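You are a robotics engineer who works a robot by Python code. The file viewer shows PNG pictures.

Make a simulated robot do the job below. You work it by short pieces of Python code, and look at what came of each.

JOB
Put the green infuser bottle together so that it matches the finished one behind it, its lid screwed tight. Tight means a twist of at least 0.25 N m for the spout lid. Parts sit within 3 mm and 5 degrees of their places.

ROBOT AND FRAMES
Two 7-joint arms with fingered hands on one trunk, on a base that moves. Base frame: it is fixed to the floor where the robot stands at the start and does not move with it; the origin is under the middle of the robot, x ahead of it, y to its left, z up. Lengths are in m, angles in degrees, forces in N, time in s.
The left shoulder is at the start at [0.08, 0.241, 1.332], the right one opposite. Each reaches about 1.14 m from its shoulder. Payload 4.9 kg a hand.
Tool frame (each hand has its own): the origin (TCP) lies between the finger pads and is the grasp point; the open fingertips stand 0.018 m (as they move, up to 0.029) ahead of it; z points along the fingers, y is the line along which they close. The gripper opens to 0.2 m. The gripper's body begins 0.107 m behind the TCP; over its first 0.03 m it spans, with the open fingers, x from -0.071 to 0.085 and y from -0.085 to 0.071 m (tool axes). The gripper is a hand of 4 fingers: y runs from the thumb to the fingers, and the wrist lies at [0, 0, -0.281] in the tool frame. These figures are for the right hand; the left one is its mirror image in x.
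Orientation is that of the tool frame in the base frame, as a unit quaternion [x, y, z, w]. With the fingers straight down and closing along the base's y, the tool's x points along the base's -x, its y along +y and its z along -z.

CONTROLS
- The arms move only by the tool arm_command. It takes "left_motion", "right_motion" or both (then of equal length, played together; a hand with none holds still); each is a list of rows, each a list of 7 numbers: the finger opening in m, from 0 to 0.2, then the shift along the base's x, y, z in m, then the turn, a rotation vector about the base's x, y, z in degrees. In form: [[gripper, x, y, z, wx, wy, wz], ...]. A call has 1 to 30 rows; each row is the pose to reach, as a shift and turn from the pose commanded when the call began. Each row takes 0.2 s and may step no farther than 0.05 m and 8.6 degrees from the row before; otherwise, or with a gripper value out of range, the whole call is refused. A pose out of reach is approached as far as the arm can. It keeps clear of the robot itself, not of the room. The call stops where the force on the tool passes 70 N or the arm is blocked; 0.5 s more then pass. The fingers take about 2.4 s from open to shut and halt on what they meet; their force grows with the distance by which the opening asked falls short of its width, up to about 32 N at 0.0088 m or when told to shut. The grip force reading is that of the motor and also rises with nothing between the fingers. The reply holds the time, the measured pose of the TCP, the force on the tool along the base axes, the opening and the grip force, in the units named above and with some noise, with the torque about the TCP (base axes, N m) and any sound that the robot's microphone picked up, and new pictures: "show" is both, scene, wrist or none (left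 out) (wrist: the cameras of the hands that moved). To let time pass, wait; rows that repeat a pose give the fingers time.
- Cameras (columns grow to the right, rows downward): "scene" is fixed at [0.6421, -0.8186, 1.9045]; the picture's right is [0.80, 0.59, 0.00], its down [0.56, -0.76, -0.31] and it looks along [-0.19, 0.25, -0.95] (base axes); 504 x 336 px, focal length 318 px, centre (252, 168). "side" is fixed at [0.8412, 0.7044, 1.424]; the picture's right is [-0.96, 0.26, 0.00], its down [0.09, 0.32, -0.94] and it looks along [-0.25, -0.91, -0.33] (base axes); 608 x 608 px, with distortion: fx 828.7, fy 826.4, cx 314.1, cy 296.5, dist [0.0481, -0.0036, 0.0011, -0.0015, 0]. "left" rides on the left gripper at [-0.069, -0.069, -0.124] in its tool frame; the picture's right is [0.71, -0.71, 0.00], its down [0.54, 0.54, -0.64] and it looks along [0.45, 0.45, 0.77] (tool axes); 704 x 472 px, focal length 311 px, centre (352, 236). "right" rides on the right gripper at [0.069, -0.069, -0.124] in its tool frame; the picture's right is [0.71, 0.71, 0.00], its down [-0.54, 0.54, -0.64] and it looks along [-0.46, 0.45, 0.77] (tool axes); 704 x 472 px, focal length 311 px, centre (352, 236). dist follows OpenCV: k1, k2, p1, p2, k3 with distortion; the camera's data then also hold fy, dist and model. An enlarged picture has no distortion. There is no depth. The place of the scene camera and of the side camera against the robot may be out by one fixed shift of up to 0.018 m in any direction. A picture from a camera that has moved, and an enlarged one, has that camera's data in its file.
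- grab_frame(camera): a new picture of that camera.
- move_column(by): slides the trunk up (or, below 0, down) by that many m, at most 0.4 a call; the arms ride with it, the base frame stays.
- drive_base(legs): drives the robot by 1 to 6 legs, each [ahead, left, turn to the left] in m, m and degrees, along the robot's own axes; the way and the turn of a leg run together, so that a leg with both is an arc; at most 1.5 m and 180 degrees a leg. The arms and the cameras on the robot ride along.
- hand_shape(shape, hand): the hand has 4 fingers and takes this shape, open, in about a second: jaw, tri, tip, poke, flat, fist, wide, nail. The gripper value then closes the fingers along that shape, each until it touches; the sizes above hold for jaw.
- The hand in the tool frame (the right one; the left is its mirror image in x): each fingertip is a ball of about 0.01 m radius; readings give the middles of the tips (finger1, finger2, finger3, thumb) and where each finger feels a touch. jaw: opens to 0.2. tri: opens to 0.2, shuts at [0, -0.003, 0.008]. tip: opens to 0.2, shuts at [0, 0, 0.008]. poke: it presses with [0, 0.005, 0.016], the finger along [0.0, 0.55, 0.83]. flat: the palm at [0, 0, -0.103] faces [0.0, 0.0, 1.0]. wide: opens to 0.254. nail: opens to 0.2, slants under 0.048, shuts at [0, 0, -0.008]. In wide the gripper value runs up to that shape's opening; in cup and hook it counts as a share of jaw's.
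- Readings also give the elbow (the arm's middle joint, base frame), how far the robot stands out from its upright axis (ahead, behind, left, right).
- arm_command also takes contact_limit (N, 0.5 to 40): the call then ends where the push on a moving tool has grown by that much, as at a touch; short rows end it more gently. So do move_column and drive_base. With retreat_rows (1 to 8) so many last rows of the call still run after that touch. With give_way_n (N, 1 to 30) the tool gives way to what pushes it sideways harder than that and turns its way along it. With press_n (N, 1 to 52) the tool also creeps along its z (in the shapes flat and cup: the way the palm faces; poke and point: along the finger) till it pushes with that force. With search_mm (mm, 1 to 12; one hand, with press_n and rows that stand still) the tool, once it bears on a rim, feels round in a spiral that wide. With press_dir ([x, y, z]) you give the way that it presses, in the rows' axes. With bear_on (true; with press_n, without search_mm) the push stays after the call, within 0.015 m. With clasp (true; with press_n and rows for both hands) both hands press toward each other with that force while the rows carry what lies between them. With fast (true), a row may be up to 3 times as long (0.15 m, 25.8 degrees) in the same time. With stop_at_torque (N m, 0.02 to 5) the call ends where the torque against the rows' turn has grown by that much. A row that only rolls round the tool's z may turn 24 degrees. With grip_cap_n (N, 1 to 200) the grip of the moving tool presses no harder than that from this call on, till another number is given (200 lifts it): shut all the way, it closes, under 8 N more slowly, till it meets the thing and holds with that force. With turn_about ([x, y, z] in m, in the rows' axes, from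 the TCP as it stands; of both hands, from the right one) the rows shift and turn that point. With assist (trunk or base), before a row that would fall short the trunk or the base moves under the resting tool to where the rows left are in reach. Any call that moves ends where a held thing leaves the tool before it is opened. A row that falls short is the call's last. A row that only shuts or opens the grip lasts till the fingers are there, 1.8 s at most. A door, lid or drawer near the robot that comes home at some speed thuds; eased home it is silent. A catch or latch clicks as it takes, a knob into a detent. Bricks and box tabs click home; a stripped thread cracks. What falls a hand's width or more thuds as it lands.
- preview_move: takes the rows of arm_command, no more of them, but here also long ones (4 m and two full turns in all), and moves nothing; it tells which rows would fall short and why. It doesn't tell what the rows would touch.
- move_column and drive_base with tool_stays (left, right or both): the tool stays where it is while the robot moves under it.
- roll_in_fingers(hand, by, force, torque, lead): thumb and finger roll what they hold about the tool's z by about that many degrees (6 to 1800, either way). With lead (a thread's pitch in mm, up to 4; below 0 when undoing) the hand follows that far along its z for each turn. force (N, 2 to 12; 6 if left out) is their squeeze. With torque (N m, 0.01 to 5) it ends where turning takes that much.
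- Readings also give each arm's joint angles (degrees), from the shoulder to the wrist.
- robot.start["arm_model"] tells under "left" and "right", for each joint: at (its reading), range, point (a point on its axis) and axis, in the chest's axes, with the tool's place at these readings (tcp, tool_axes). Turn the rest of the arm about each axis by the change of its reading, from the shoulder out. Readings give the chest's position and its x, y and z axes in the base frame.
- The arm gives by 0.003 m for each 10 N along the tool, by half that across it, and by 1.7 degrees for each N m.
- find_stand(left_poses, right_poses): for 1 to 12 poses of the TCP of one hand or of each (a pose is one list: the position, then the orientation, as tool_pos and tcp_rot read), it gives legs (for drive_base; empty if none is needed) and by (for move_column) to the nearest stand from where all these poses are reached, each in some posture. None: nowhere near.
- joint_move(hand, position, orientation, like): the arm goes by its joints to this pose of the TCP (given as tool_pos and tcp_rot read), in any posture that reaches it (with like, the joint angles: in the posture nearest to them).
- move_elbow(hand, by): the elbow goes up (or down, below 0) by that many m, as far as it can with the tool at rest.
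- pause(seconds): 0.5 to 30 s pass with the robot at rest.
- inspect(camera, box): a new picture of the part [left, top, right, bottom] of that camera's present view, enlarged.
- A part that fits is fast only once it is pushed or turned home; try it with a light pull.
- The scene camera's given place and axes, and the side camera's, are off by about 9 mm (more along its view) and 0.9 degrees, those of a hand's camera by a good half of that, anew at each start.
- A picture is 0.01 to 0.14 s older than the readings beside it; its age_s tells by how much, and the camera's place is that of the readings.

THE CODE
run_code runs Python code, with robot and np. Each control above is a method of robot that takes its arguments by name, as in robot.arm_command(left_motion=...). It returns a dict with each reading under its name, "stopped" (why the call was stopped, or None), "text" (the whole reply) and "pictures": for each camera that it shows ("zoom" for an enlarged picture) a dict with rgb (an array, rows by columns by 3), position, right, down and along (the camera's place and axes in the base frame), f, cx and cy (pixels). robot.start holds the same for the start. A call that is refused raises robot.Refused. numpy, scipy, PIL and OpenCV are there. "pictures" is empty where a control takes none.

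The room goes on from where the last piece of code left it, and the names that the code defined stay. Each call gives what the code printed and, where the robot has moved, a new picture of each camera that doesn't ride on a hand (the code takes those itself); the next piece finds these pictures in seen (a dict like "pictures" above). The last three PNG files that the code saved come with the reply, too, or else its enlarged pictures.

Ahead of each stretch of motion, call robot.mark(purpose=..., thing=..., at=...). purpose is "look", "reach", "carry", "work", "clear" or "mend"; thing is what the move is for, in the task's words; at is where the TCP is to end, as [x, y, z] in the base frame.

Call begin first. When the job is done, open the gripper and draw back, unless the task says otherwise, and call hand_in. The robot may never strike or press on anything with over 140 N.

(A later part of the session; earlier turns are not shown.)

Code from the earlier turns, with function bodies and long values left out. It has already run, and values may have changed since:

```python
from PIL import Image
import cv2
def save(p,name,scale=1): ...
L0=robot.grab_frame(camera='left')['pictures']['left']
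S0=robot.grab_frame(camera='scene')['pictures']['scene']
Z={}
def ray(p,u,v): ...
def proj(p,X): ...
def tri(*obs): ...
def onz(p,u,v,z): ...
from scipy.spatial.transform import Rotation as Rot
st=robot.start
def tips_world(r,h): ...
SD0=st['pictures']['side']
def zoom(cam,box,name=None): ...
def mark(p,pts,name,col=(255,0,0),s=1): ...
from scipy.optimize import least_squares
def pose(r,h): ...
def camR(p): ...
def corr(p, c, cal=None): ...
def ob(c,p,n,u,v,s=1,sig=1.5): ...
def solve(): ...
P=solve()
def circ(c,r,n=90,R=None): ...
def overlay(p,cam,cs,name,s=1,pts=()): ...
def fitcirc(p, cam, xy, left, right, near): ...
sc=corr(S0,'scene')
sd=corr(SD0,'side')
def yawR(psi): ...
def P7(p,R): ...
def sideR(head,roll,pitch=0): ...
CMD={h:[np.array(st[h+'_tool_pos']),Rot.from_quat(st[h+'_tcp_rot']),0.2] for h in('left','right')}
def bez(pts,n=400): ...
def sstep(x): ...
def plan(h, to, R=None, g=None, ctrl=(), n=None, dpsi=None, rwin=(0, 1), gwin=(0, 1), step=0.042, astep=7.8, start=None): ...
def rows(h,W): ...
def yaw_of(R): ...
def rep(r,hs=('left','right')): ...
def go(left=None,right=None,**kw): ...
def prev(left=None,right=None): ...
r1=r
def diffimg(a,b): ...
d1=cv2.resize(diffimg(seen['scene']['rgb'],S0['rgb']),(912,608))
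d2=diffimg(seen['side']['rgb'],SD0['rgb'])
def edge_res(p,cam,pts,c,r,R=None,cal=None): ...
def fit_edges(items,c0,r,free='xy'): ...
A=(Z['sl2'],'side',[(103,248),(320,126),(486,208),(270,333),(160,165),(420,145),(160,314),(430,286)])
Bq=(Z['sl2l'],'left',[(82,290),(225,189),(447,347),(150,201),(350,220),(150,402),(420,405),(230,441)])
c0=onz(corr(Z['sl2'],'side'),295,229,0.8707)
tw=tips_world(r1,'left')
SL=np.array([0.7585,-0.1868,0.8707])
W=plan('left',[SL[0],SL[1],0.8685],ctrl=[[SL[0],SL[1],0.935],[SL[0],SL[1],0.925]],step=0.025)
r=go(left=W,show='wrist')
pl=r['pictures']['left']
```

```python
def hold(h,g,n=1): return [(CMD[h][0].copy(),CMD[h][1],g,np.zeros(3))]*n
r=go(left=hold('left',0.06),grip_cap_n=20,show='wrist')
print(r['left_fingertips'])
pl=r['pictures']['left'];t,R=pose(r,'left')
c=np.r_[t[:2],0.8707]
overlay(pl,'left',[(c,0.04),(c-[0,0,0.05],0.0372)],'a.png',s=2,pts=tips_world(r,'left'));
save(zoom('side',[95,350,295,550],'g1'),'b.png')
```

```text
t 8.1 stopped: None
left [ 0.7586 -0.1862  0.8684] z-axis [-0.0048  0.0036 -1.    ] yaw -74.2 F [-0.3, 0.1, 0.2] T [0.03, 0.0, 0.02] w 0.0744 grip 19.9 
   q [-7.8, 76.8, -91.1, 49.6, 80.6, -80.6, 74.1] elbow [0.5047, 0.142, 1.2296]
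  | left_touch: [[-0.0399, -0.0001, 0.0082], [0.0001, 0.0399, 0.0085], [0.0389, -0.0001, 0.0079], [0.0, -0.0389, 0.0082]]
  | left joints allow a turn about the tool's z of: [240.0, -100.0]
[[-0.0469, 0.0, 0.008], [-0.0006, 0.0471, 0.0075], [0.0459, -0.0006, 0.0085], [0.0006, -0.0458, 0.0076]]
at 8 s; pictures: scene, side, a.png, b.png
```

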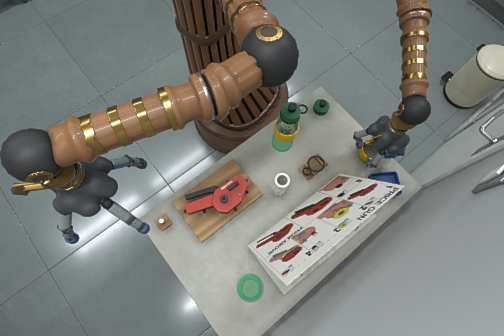

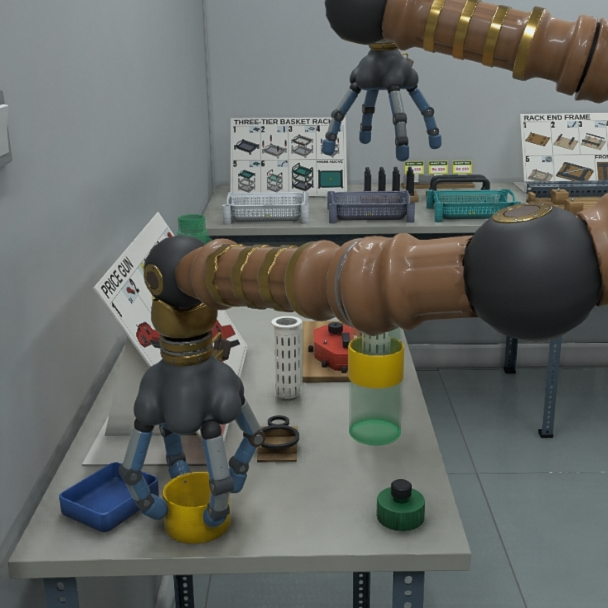

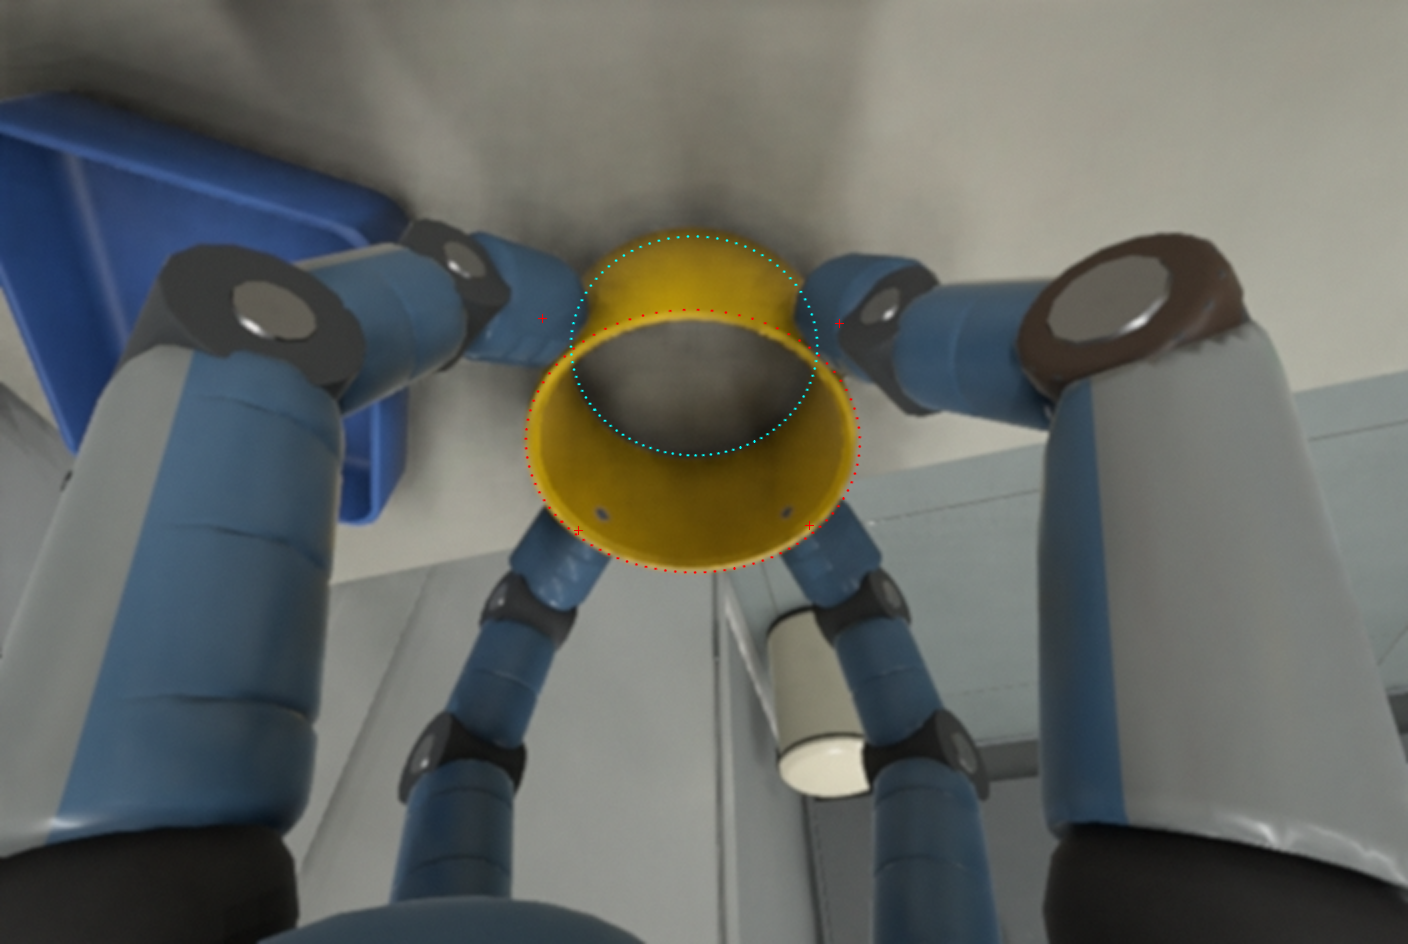

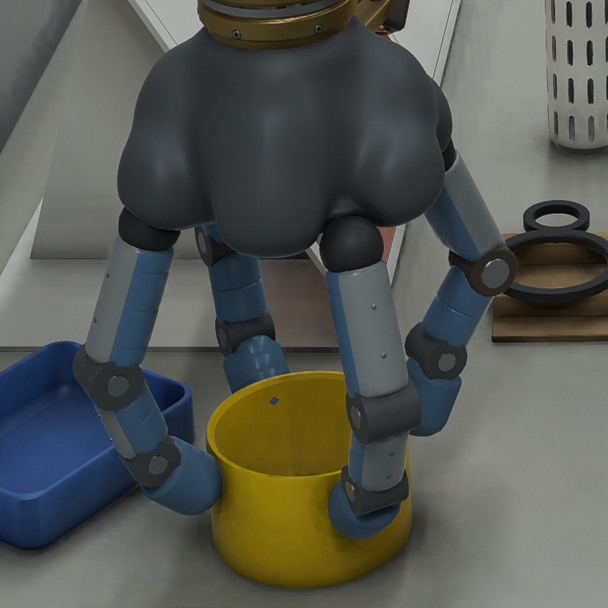

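```python
t,R=pose(r,'left');qa=corr(Z['g1'],'side')
ax=R.apply([1,0,0])
for n,u,v,off in[('knuckle',150,225,0),('mid',118,385,0.0107),('distal',157,465,0.0107)]:
    o,d=ray(qa,u,v);sgn=np.sign(ax@(o-t));k=(off*sgn+ax@(t-o))/(ax@d);print(n,R.inv().apply(o+k*d-t))
BODY=np.r_[P['body'][:2],1.058]
robot.mark(purpose='carry',thing='yellow sleeve onto the bottle body',at=[float(BODY[0]),float(BODY[1]),0.964])
W=plan('left',[0.772,-0.10,1.075],ctrl=[[0.7585,-0.1868,0.98]])
prev(left=W)
r=go(left=W)
def sync(r):
    for h in CMD: CMD[h][0],CMD[h][1]=pose(r,h)
if not r['stopped']:
    r=robot.move_column(by=0.10);rep(r);sync(r)
    print(r['robot x, y, heading'],r['chest position'])
```

```text
knuckle [ 0.      0.0556 -0.1072]
mid [ 0.0107  0.0768 -0.0503]
distal [ 0.0107  0.0647 -0.0112]
every row is in reach
left fingertips at the last pose, as now bent (base frame): [[0.784, -0.144, 1.067], [0.817, -0.086, 1.067], [0.759, -0.055, 1.067], [0.727, -0.112, 1.067]]
t 10.2 stopped: None
left [ 0.7714 -0.0995  1.076 ] z-axis [-0.0044  0.0008 -1.    ] yaw -74.2 F [-0.4, -0.2, -0.5] T [0.02, -0.02, -0.04] w 0.0745 grip 20.0 
   q [5.6, 90.7, -86.3, 66.3, 89.3, -93.6, 76.6] elbow [0.5297, 0.2422, 1.3341]
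  | left_touch: [[-0.0399, -0.0001, 0.0076], [0.0005, 0.0402, 0.0082], [0.0395, 0.0002, 0.0075], [-0.0006, -0.0388, 0.0083]]
  | left joints allow a turn about the tool's z of: [240.0, -90.0]
t 12.0 stopped: None
left [ 0.7719 -0.0999  1.1758] z-axis [-0.0044  0.0008 -1.    ] yaw -74.2 F [-0.2, -0.2, 0.3] T [-0.01, 0.0, 0.0] w 0.0747 grip 19.6 
   q [5.6, 90.8, -86.3, 66.4, 89.3, -93.6, 76.7] elbow [0.531, 0.2479, 1.4357]
right [ 0.2879 -0.8632  1.2696] z-axis [-0.004  0.002 -1.   ] yaw 0.1 F [0.1, 0.7, 0.2] T [-0.01, -0.01, 0.01] w 0.1998 grip 0.0 
   q [27.7, 103.3, 87.6, 90.8, 76.8, 92.2, -29.1] elbow [0.4469, -0.4812, 1.5315]
  | left_touch: [[-0.0395, -0.0001, 0.0076], [-0.0005, 0.0399, 0.0079], [0.0391, -0.0001, 0.0083], [0.0008, -0.0395, 0.0073]]
[-0.0012, 0.003, 0.2] [0.0077, -0.0052, 1.4238]
at 12 s; pictures: scene, side
```

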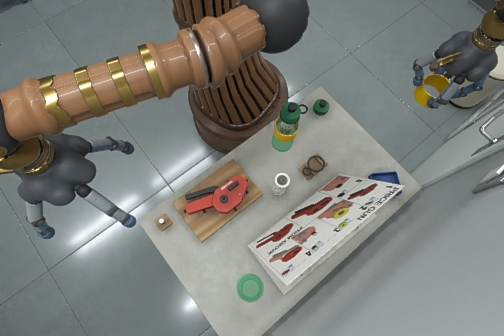

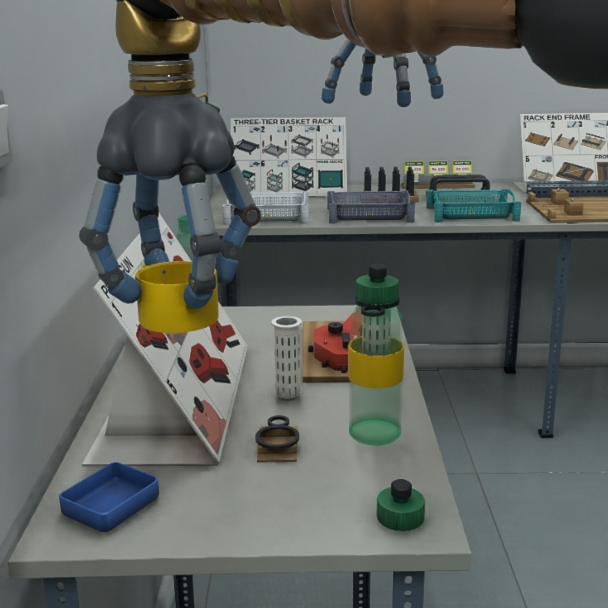

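```python
r=robot.drive_base(legs=[[-0.0965,-0.7197,0]]);rep(r);sync(r)
print(r['robot x, y, heading'],r['chest position'])
pl=robot.grab_frame(camera='left')['pictures']['left'];t,R=pose(r,'left')
bc=lambda B:[(np.r_[B[:2],1.058],0.025),(np.r_[B[:2],1.0105],0.0365),(np.r_[B[:2],0.8255],0.039)]
overlay(pl,'left',bc(BODY)+[(t+R.apply([0,0,-0.002]),0.04)],'a.png',s=2);
overlay(zoom('side',[130,120,270,260],'s3'),'side',bc(BODY)+[(t+R.apply([0,0,0.0475]),0.0404)],'b.png',s=1.5);
```

```text
t 17.0 stopped: None
left [ 0.6735 -0.8164  1.176 ] z-axis [-0.0044  0.0008 -1.    ] yaw -74.2 F [0.2, -0.2, -1.0] T [0.0, 0.01, -0.01] w 0.0747 grip 19.5 
   q [5.7, 90.8, -86.2, 66.5, 89.3, -93.7, 76.7] elbow [0.4339, -0.4711, 1.4364]
right [ 0.1876 -1.5773  1.2708] z-axis [-0.002  0.002 -1.   ] yaw -0.2 F [-0.9, -0.9, -0.2] T [0.02, -0.01, -0.01] w 0.1998 grip 0.0 
   q [27.6, 103.4, 87.5, 90.9, 76.7, 92.2, -29.1] elbow [0.3459, -1.1929, 1.5312]
  | left_touch: [[-0.0401, 0.0003, 0.0085], [-0.0003, 0.0401, 0.008], [0.039, 0.0003, 0.0079], [-0.0005, -0.0396, 0.0065]]
[-0.0958, -0.7143, -0.4] [-0.0898, -0.7172, 1.4241]
at 17 s; pictures: scene, side, a.png, b.png
```

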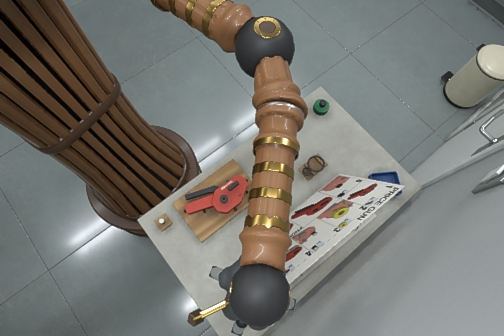

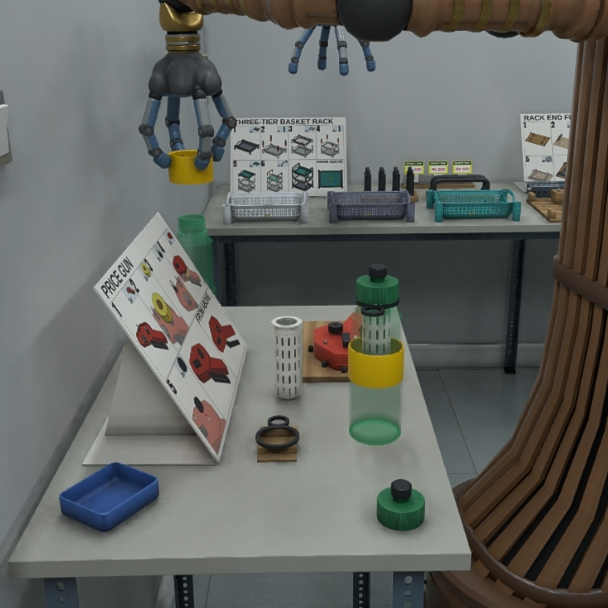

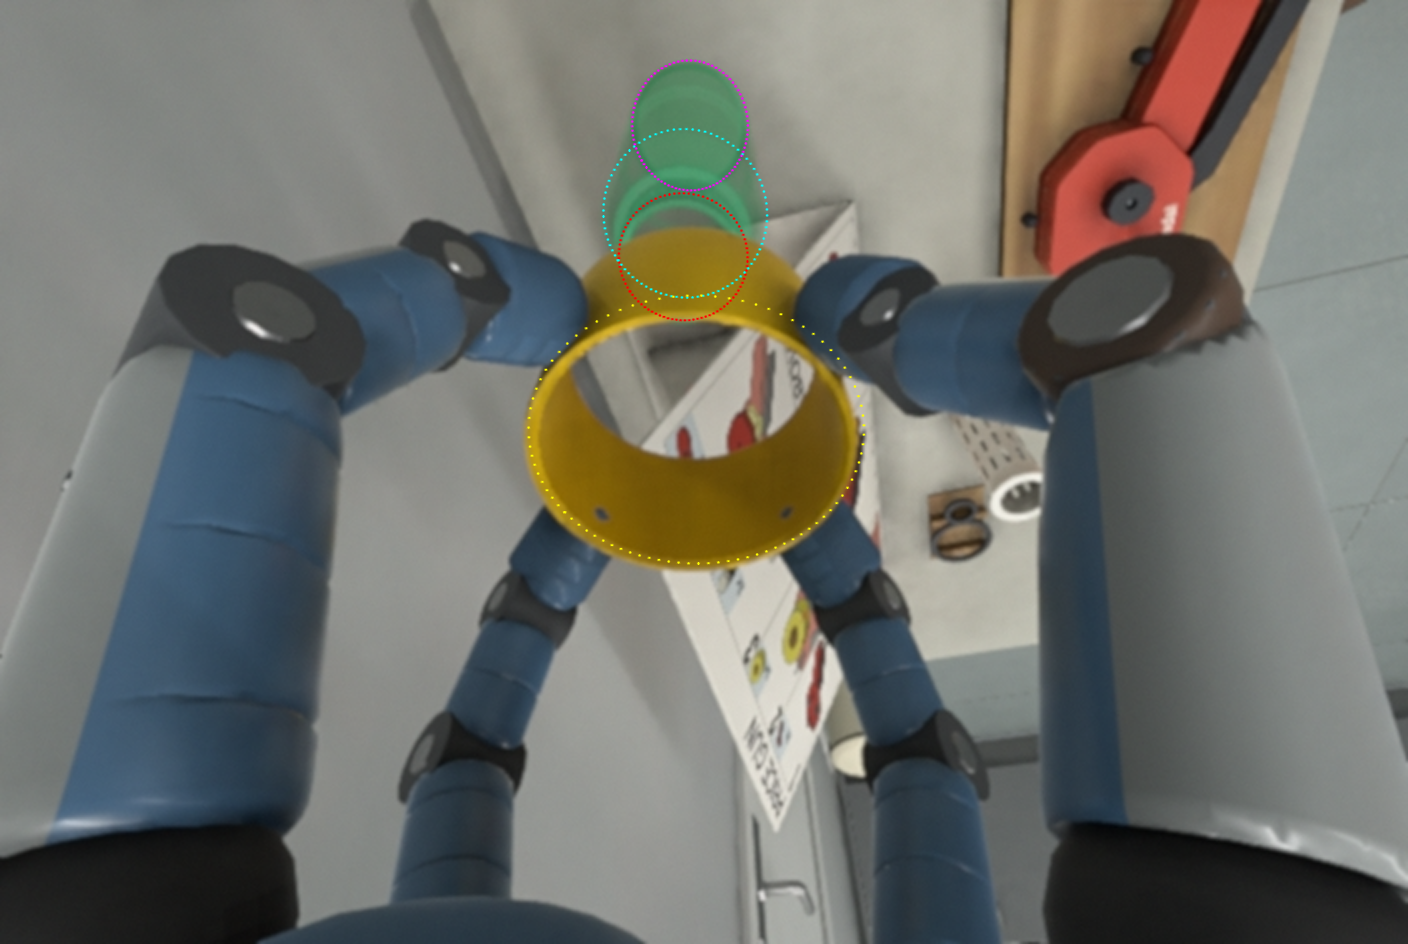

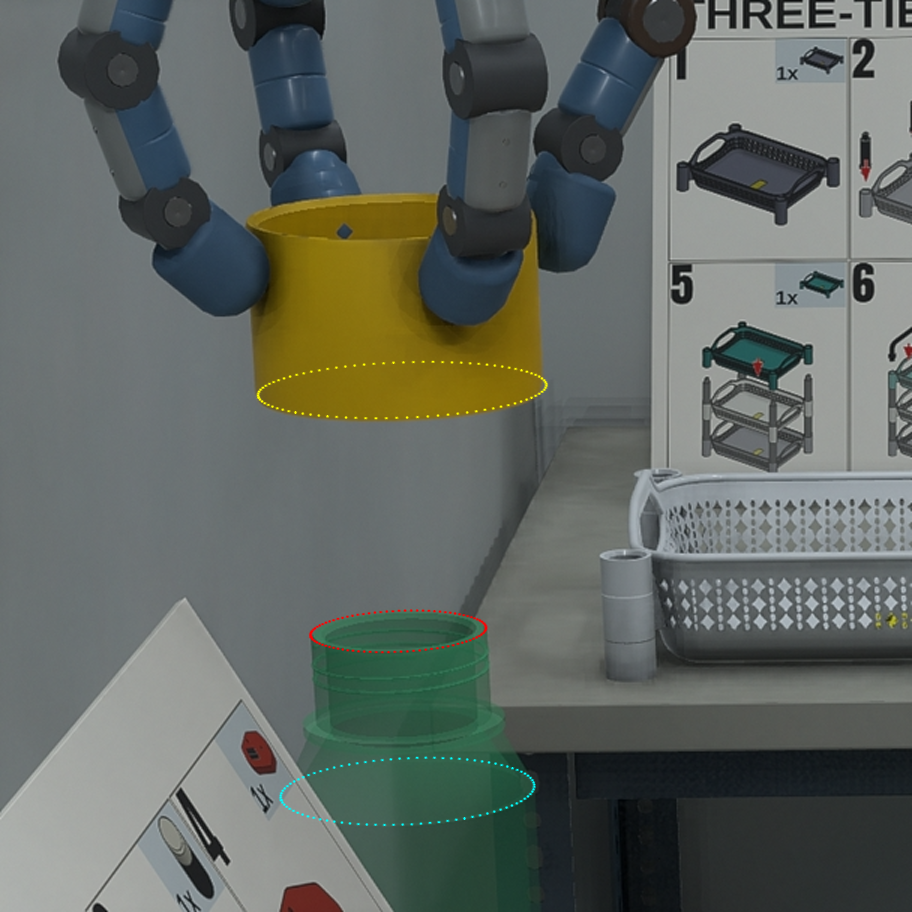

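```python
def avg(h,n=8,cam=None):
    ps=[];qs=[];cs=[];tp=[];F=[]
    for i in range(n):
        r=robot.grab_frame(camera=cam or h)
        if h+'_tool_pos' not in r: print(r.keys());return None
        t,R=pose(r,h);ps.append(t);qs.append(R.as_quat());tp.append(r[h+'_fingertips']);F.append(r[h+'_contact_force'])
        p=r['pictures'][cam or h];cs.append(np.r_[R.inv().apply(p['position']-t),(R.inv()*Rot.from_matrix(camR(p))).as_rotvec()])
    return np.array(ps),np.array(qs),np.array(cs),np.array(tp),np.array(F)
a=avg('left')
if a is not None:
    for x in a[:3]:print(x)
    print(a[3].mean(0),a[3].std(0),a[4].mean(0))
```

```text
dict_keys(['stopped', 'text', 'taken', 'pictures'])
at 17 s; pictures: none, as the robot has not moved
```

```python
for i in range(4):
    g=robot.grab_frame(camera='left');p=g['pictures']['left'];print(p['position'],p['along'],p['right'],g['taken'])
print(g['text'])
for rr,pp in[(st,L0),(r1,r1['pictures']['left']),(r,pl)]:
    t,R=pose(rr,'left');print(R.inv().apply(pp['position']-t),R.inv().apply(pp['along']),R.inv().apply(pp['right']))
save(zoom('left',[250,10,440,137],'b1'),'a.png',2)
```

```text
[ 0.6268 -0.9003  1.3008] [ 0.3104  0.5599 -0.7683] [-0.8722  0.4891  0.0041] 
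[ 0.6268 -0.9003  1.3008] [ 0.3104  0.5599 -0.7683] [-0.8722  0.4891  0.0041] 
[ 0.6268 -0.9003  1.3008] [ 0.3104  0.5599 -0.7683] [-0.8722  0.4891  0.0041] 
[ 0.6268 -0.9003  1.3008] [ 0.3104  0.5599 -0.7683] [-0.8722  0.4891  0.0041] 
taken
[-0.0695 -0.0702 -0.1228] [0.4556 0.4543 0.7655] [ 0.7073 -0.7069 -0.0014]
[-0.0675 -0.0689 -0.1241] [0.4548 0.4542 0.7661] [ 0.7067 -0.7074 -0.0002]
[-0.0678 -0.0683 -0.1247] [0.4529 0.454  0.7674] [ 0.7078 -0.7063  0.0001]
at 17 s; pictures: a.png
```

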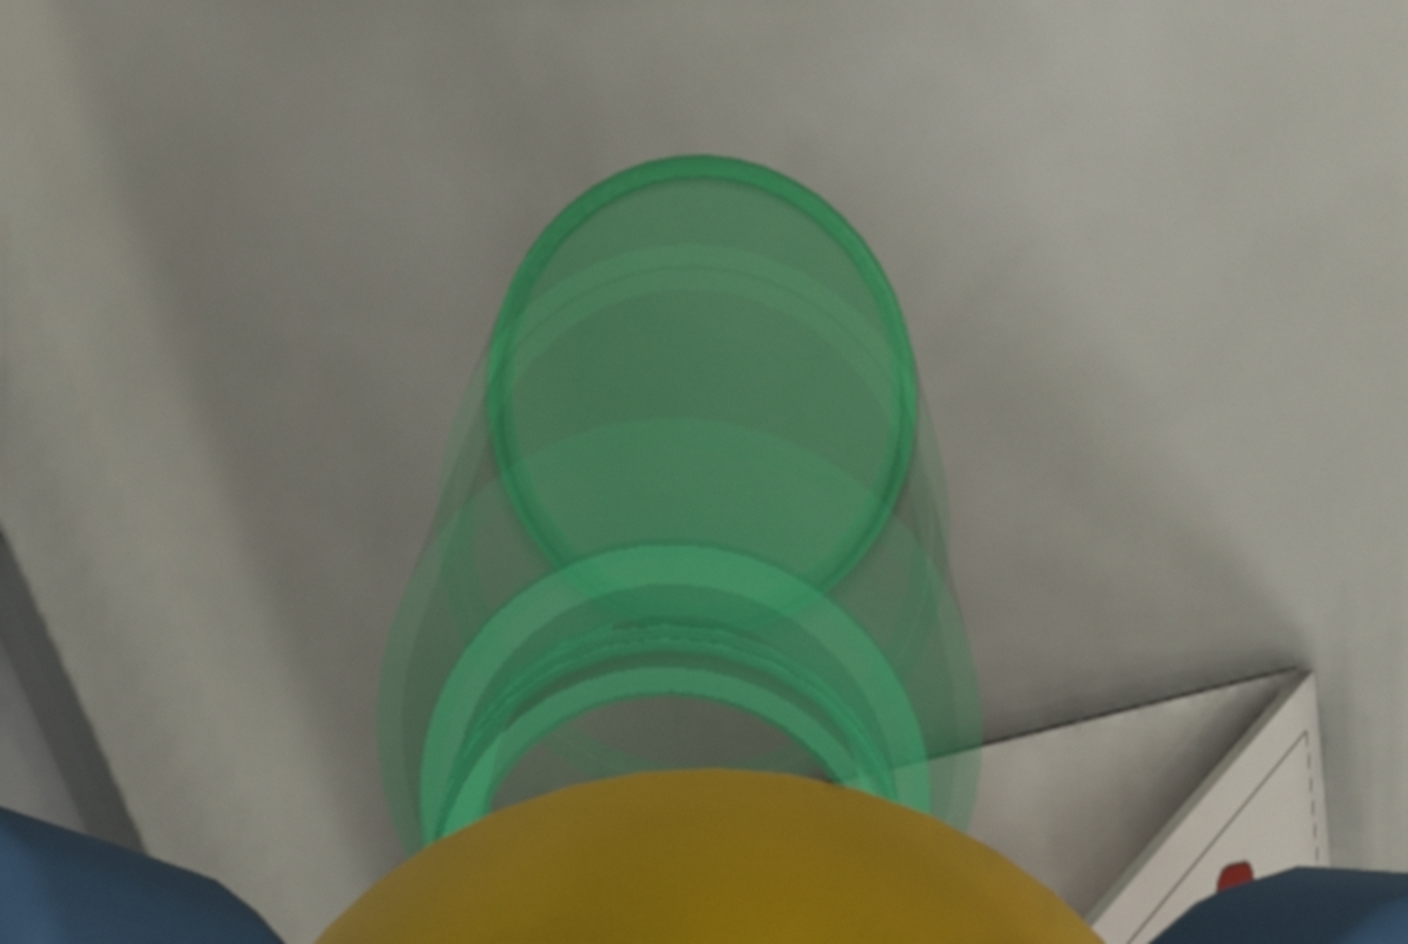

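```python
s40,c40=np.sin(np.radians(40)),np.cos(np.radians(40));h2=np.sqrt(0.5)
MOUNT={'left':(np.array([-0.0688,-0.0688,-0.124]),np.stack([[h2,-h2,0],[c40*h2,c40*h2,-s40],[s40*h2,s40*h2,c40]],1)),
       'right':(np.array([0.0688,-0.0688,-0.124]),np.stack([[h2,h2,0],[-c40*h2,c40*h2,-s40],[-s40*h2,s40*h2,c40]],1))}
def tool(p,h='left'):
    R=Rot.from_matrix(camR(p)@MOUNT[h][1].T);return np.array(p['position'])-R.apply(MOUNT[h][0]),R
t,R=tool(pl);print(t,R.apply([0,0,1]),yaw_of(R))
h_=lambda pts,s=2:[(u/s,v/s) for u,v in pts]
zb=Z['b1']
print('shoulder',fit_edges([(zb,'left',h_([(378,730),(670,418),(982,735),(480,490),(880,495)]))],[0.678,-0.82,1.0105],0.0365,'xyr'))
print('flange',fit_edges([(zb,'left',h_([(420,800),(675,542),(930,800),(500,610),(850,612)]))],[0.678,-0.82,1.032],0.0288,'xyr'))
print('bottom',fit_edges([(zb,'left',h_([(487,395),(700,155),(917,395),(560,212),(850,222)]))],[0.678,-0.82,0.8255],0.039,'xyr'))
print('sign corners: top',tri((corr(pl,'left'),641/2,449/2),(corr(Z['s3'],'side'),185/1.5,599/1.5)),'low',tri((corr(zb,'left'),1310/2,672/2),(sc,248,246)))
# clearance of the hand from the sign's edge
SG=np.array([[0.5992,-0.721,0.8266],[0.7419,-0.7628,1.0847],[0.8571,-0.3589,1.0837],[0.7115,-0.3217,0.8256]])
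gs=np.array([SG[0]+a*(SG[1]-SG[0])+b*(SG[3]-SG[0]) for a in np.linspace(0,1,100) for b in np.linspace(0,0.4,30)])
def hand_balls(rt):
    k=(rt-0.0465)
    J=[(0.057,-0.107),(0.0768+0.6*k,-0.0503-0.1*k),(0.0647+0.75*k,-0.0112-0.1*k),(rt+0.002,0.006)]
    pts=[]
    for a in range(4):
        e=np.array([np.cos(a*np.pi/2),np.sin(a*np.pi/2),0])
        for (r0,z0),(r1_,z1) in zip(J[:-1],J[1:]):
            for s in np.linspace(0,1,6):pts.append(np.r_[e*(r0+s*(r1_-r0))+[0,0,z0+s*(z1-z0)],0.013])
        d=np.array([np.cos(a*np.pi/2+np.pi/4),np.sin(a*np.pi/2+np.pi/4),0])
        for z in(-0.125,-0.14):pts.append(np.r_[d*0.05+[0,0,z],0.03])
    pts.append([-0.072,-0.072,-0.135,0.025])
    return np.array(pts)
from scipy.spatial import cKDTree
kd=cKDTree(gs)
def clear(p,R,rt):
    H=hand_balls(rt);return (kd.query(p+R.apply(H[:,:3]))[0]-H[:,3]).min()
for psi in(-90,-82,-78,-74,-70,-66,-60):
    print(psi,[round(min(clear(np.r_[BODY[:2],z],yawR(psi),rt) for z in np.arange(0.962,1.12,0.005)),4) for rt in(0.047,0.055)])
```

```text
[ 0.6737 -0.8156  1.1765] [-0.0053 -0.001  -1.    ] -74.28347751761085
shoulder (array([ 0.6792, -0.8187,  1.0105,  0.0365]), 0.58)
flange (array([ 0.6794, -0.8187,  1.032 ,  0.029 ]), 0.51)
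bottom (array([ 0.6786, -0.8188,  0.8255,  0.0392]), 0.18)
sign corners: top (array([ 0.7368, -0.7645,  1.0823]), [0.0049, 0.0049]) low (array([ 0.5991, -0.7212,  0.8273]), [0.0005, 0.0005])
-90 [np.float64(-0.0043), np.float64(-0.0085)]
-82 [np.float64(0.0018), np.float64(-0.0009)]
-78 [np.float64(0.0053), np.float64(0.003)]
-74 [np.float64(0.0089), np.float64(0.0072)]
-70 [np.float64(0.0109), np.float64(0.0109)]
-66 [np.float64(0.0132), np.float64(0.013)]
-60 [np.float64(0.0056), np.float64(0.0044)]
at 17 s; pictures: none, as the robot has not moved
```

```python
def resync(h='left',p=None):
    p=p or robot.grab_frame(camera=h)['pictures'][h];CMD[h][0],CMD[h][1]=tool(p,h);return p
resync(p=pl)
BODY=np.array([0.679,-0.819,1.058])
def inhand_target(c,off,R): return np.array(c)-R.apply(off)
Rn=Rot.from_euler('z',6,degrees=True)*CMD['left'][1]
tgt=inhand_target([BODY[0],BODY[1],1.022],[-0.0004,0.0004,0.0477],Rn)
W=plan('left',tgt,Rn,ctrl=[tgt+[0,0,0.08]],rwin=(0,0.5),step=0.025)
r=go(left=W,show='wrist')
pl=resync(p=r['pictures']['left']);t,R=tool(pl);print(t,R.apply([0,0,1]))
save(zoom('left',[240,70,450,211],'b2'),'a.png',2)
overlay(zoom('side',[140,180,250,290],'s4'),'side',bc(BODY)+[(t+R.apply([0,0,0.0477]),0.0404)],'b.png',s=1.5);
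```

```text
t 19.0 stopped: None
left [ 0.6782 -0.8195  1.0697] z-axis [-0.0077  0.0028 -1.    ] yaw -68.4 F [-0.4, -0.5, -0.8] T [0.02, 0.0, 0.02] w 0.0747 grip 20.1 
   q [4.5, 83.7, -89.5, 63.7, 84.3, -87.7, 81.1] elbow [0.4301, -0.4808, 1.3741]
  | left_touch: [[-0.0399, -0.0003, 0.0094], [-0.0001, 0.0406, 0.0079], [0.0391, -0.0001, 0.0079], [-0.0004, -0.0385, 0.0069]]
  | left joints allow a turn about the tool's z of: [250.0, -90.0]
[ 0.6783 -0.8212  1.0688] [-0.0076  0.0012 -1.    ]
at 19 s; pictures: scene, side, a.png, b.png
```

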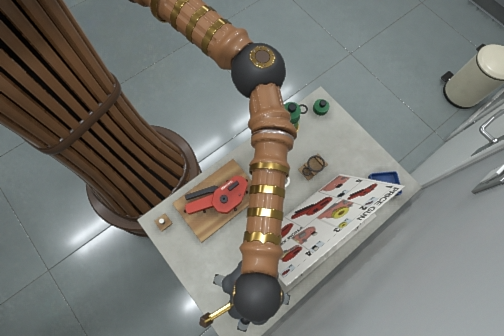

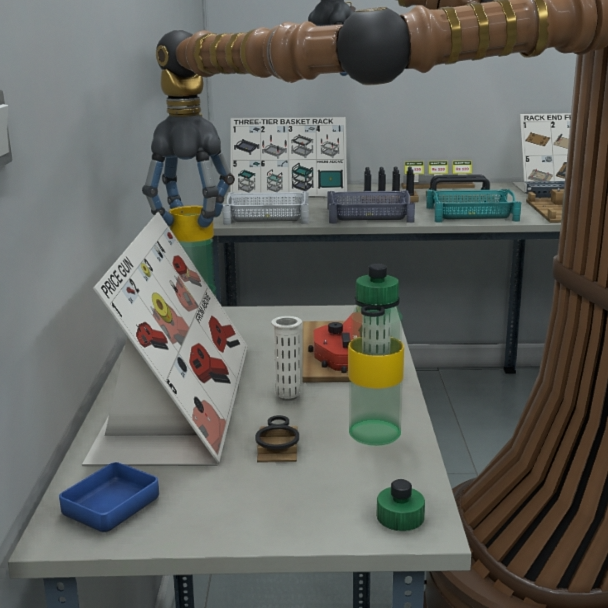

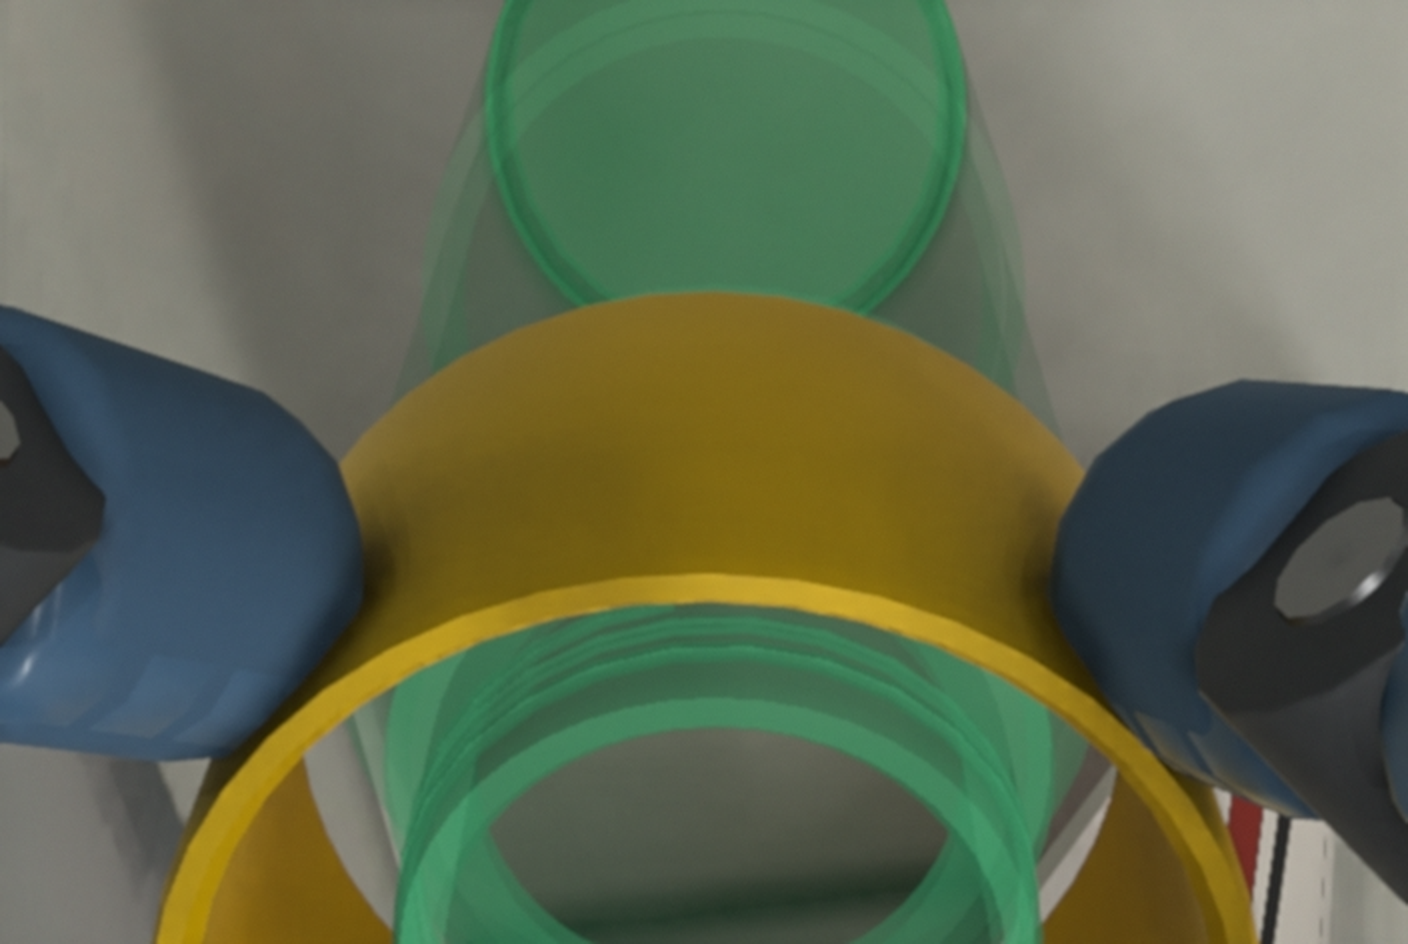

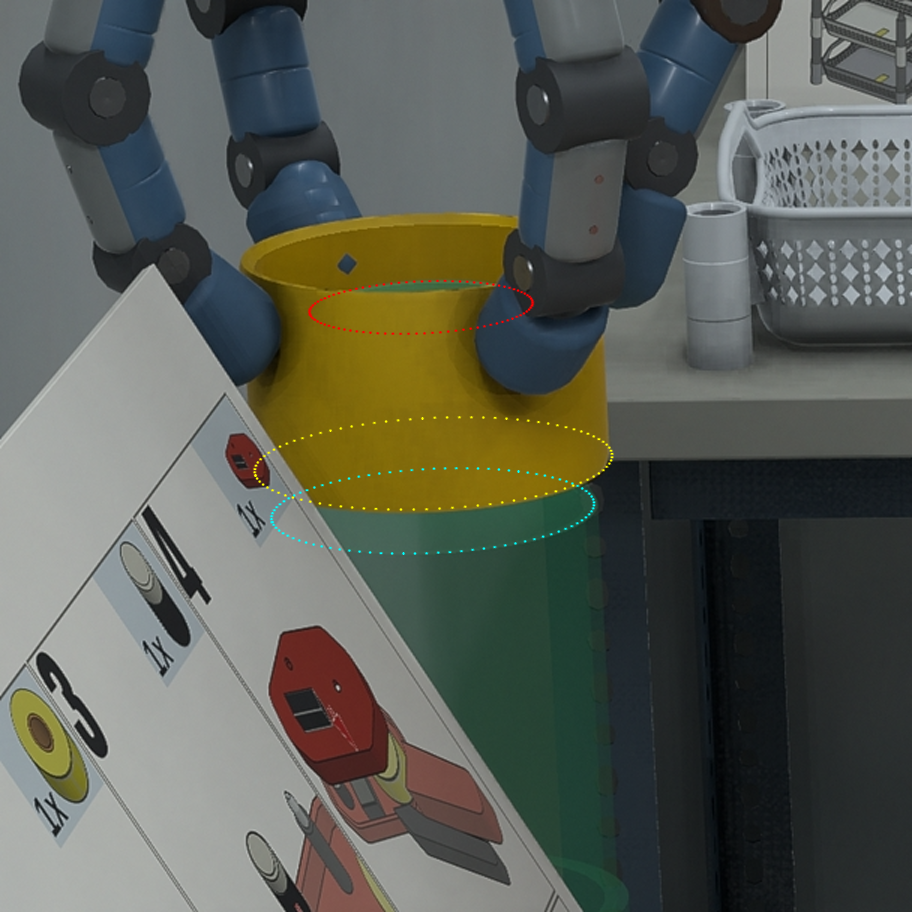

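```python
save(zoom('left',[232,145,456,295],'b3'),'a.png',2)
print(Z['b3']['position'],pl['position'],Z['b3']['along'],pl['along'])
```

```text
[ 0.6408 -0.9107  1.193 ] [ 0.6408 -0.9107  1.193 ] [ 0.2484  0.5913 -0.7672] [ 0.2484  0.5913 -0.7672]
at 19 s; pictures: a.png
```

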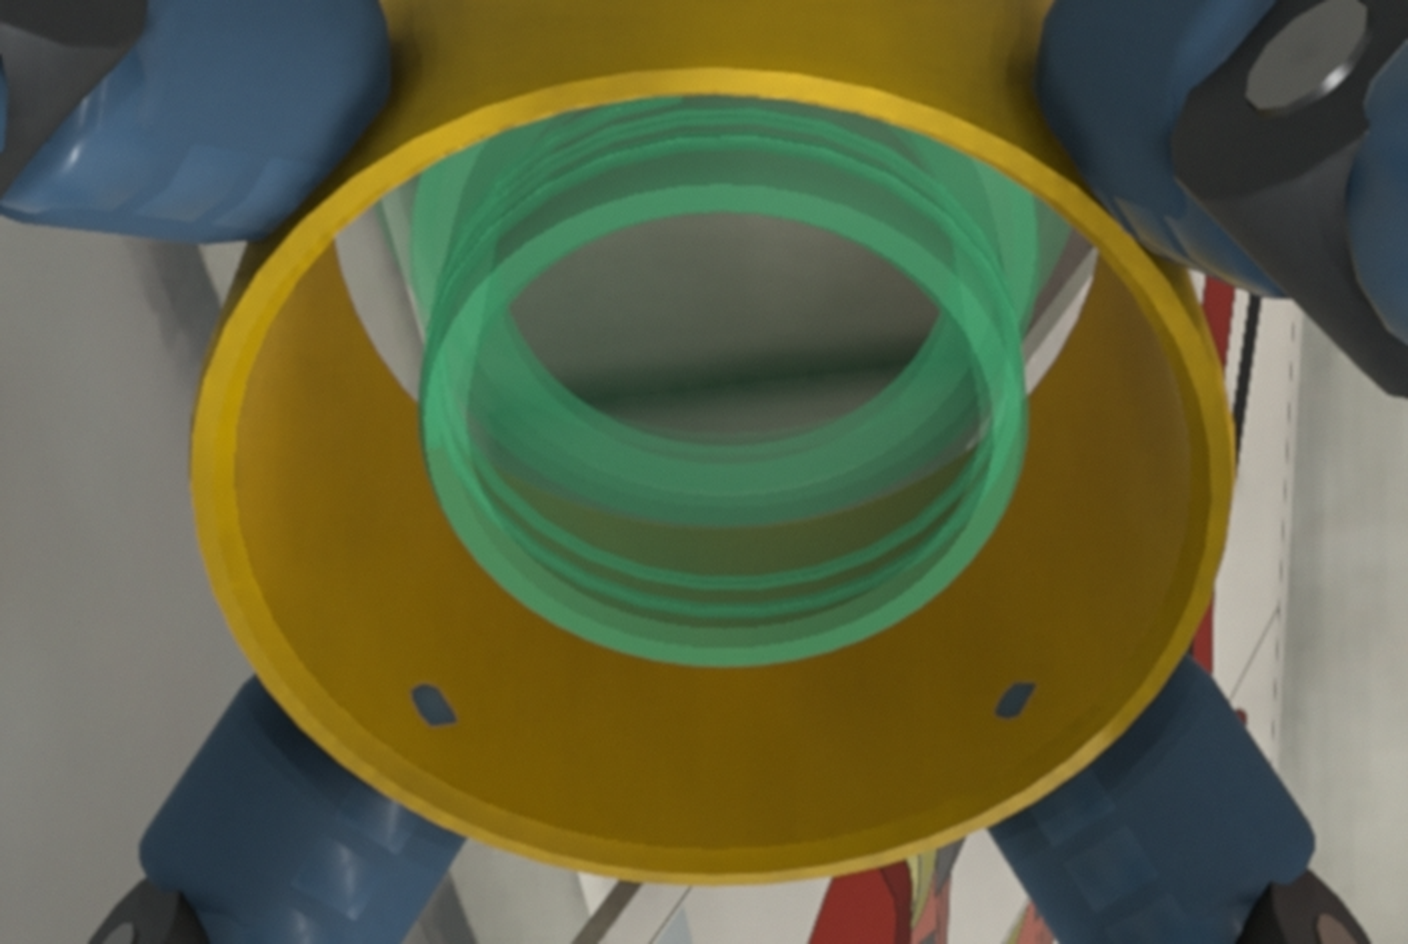

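```python
zb=Z['b3']
sl_top=h_([(190,470),(715,68),(1236,465),(715,885),(400,148),(1030,152),(400,803),(1040,797)])
nk=h_([(423,420),(722,183),(1026,420),(722,667),(540,236),(900,232),(540,614),(910,610)])
xs,e=fit_edges([(zb,'left',sl_top)],[0.678,-0.82,1.0711],0.0401,'xyr');print('sleeve top',xs,e)
xn,e=fit_edges([(zb,'left',nk)],[0.678,-0.82,1.058],0.025,'xyr');print('neck',xn,e)
print(fit_edges([(zb,'left',sl_top)],[0.678,-0.82,1.0711],0.0401,'xyz'))
print('sleeve bottom',fit_edges([(Z['b2'],'left',h_([(715,292),(500,341),(930,341),(360,443),(1075,460)]))],[0.678,-0.82,1.0225],0.0404,'xy'))
print('sleeve bottom inner',fit_edges([(zb,'left',h_([(335,240),(415,400),(1097,250),(1030,395),(720,527)]))],[0.678,-0.82,1.0225],0.0372,'xyr'))
print('body bottom',fit_edges([(Z['b2'],'left',h_([(485,95),(967,100),(590,300),(860,315),(503,0),(945,0)]))],[0.678,-0.82,0.8255],0.039,'xyr'))
```

```text
sleeve top [ 0.6805 -0.8197  1.0711  0.04  ] 0.45
neck [ 0.68   -0.8192  1.058   0.0246] 1.09
(array([ 0.6806, -0.8195,  1.0707,  0.0401]), 0.45)
sleeve bottom (array([ 0.6803, -0.8195,  1.0225,  0.0404]), 0.74)
sleeve bottom inner (array([ 0.6805, -0.8195,  1.0225,  0.0372]), 0.88)
body bottom (array([ 0.6782, -0.8211,  0.8255,  0.0388]), 1.56)
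at 19 s; pictures: none, as the robot has not moved
```

```python
CMD['left'][0]=(tool(pl)[0]+np.array(r['left_tool_pos']))/2
p0=CMD['left'][0].copy();print(p0)
robot.mark(purpose='work',thing='push the yellow sleeve down the body',at=[0.678,-0.82,0.962])
tgt=p0+[-0.0005,0.0004,-0.110]
W=plan('left',tgt,ctrl=[p0+[-0.0007,0.0006,-0.003]],step=0.012)
r=go(left=W,contact_limit=8,show='wrist')
pl=r['pictures']['left'];save(pl,'a.png',2)
overlay(zoom('side',[140,190,270,320],'s5'),'side',bc(BODY)+[(np.r_[BODY[:2],0.9664],0.0401),(np.r_[BODY[:2],0.9158],0.0404)],'b.png',s=1.5);
```

```text
[ 0.6783 -0.8203  1.0693]
t 24.5 stopped: stopped in row 13 (left hand): the force on the tool changed by as much as was asked; the commanded pose now lies on the row's line, as far along as the tool got
left [ 0.6778 -0.8189  0.9631] z-axis [-0.0061  0.0017 -1.    ] yaw -68.4 F [0.0, 0.0, 2.6] T [0.0, -0.07, -0.01] w 0.0754 grip 19.9 
   q [2.6, 77.5, -93.8, 58.6, 81.3, -80.2, 78.9] elbow [0.4203, -0.4974, 1.3253]
  | left_touch: [[-0.04, -0.0005, 0.0079], [-0.0006, 0.0412, 0.0073], [0.0389, 0.0008, 0.0079], [0.0002, -0.0389, 0.0072]]
  | left joints allow a turn about the tool's z of: [250.0, -90.0]
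  | heard: snap
  | stopped in row 13 (left hand): the force on the tool changed by as much as was asked; the commanded pose now lies on the row's line, as far along as the tool got
at 24 s; pictures: scene, side, a.png, b.png
```

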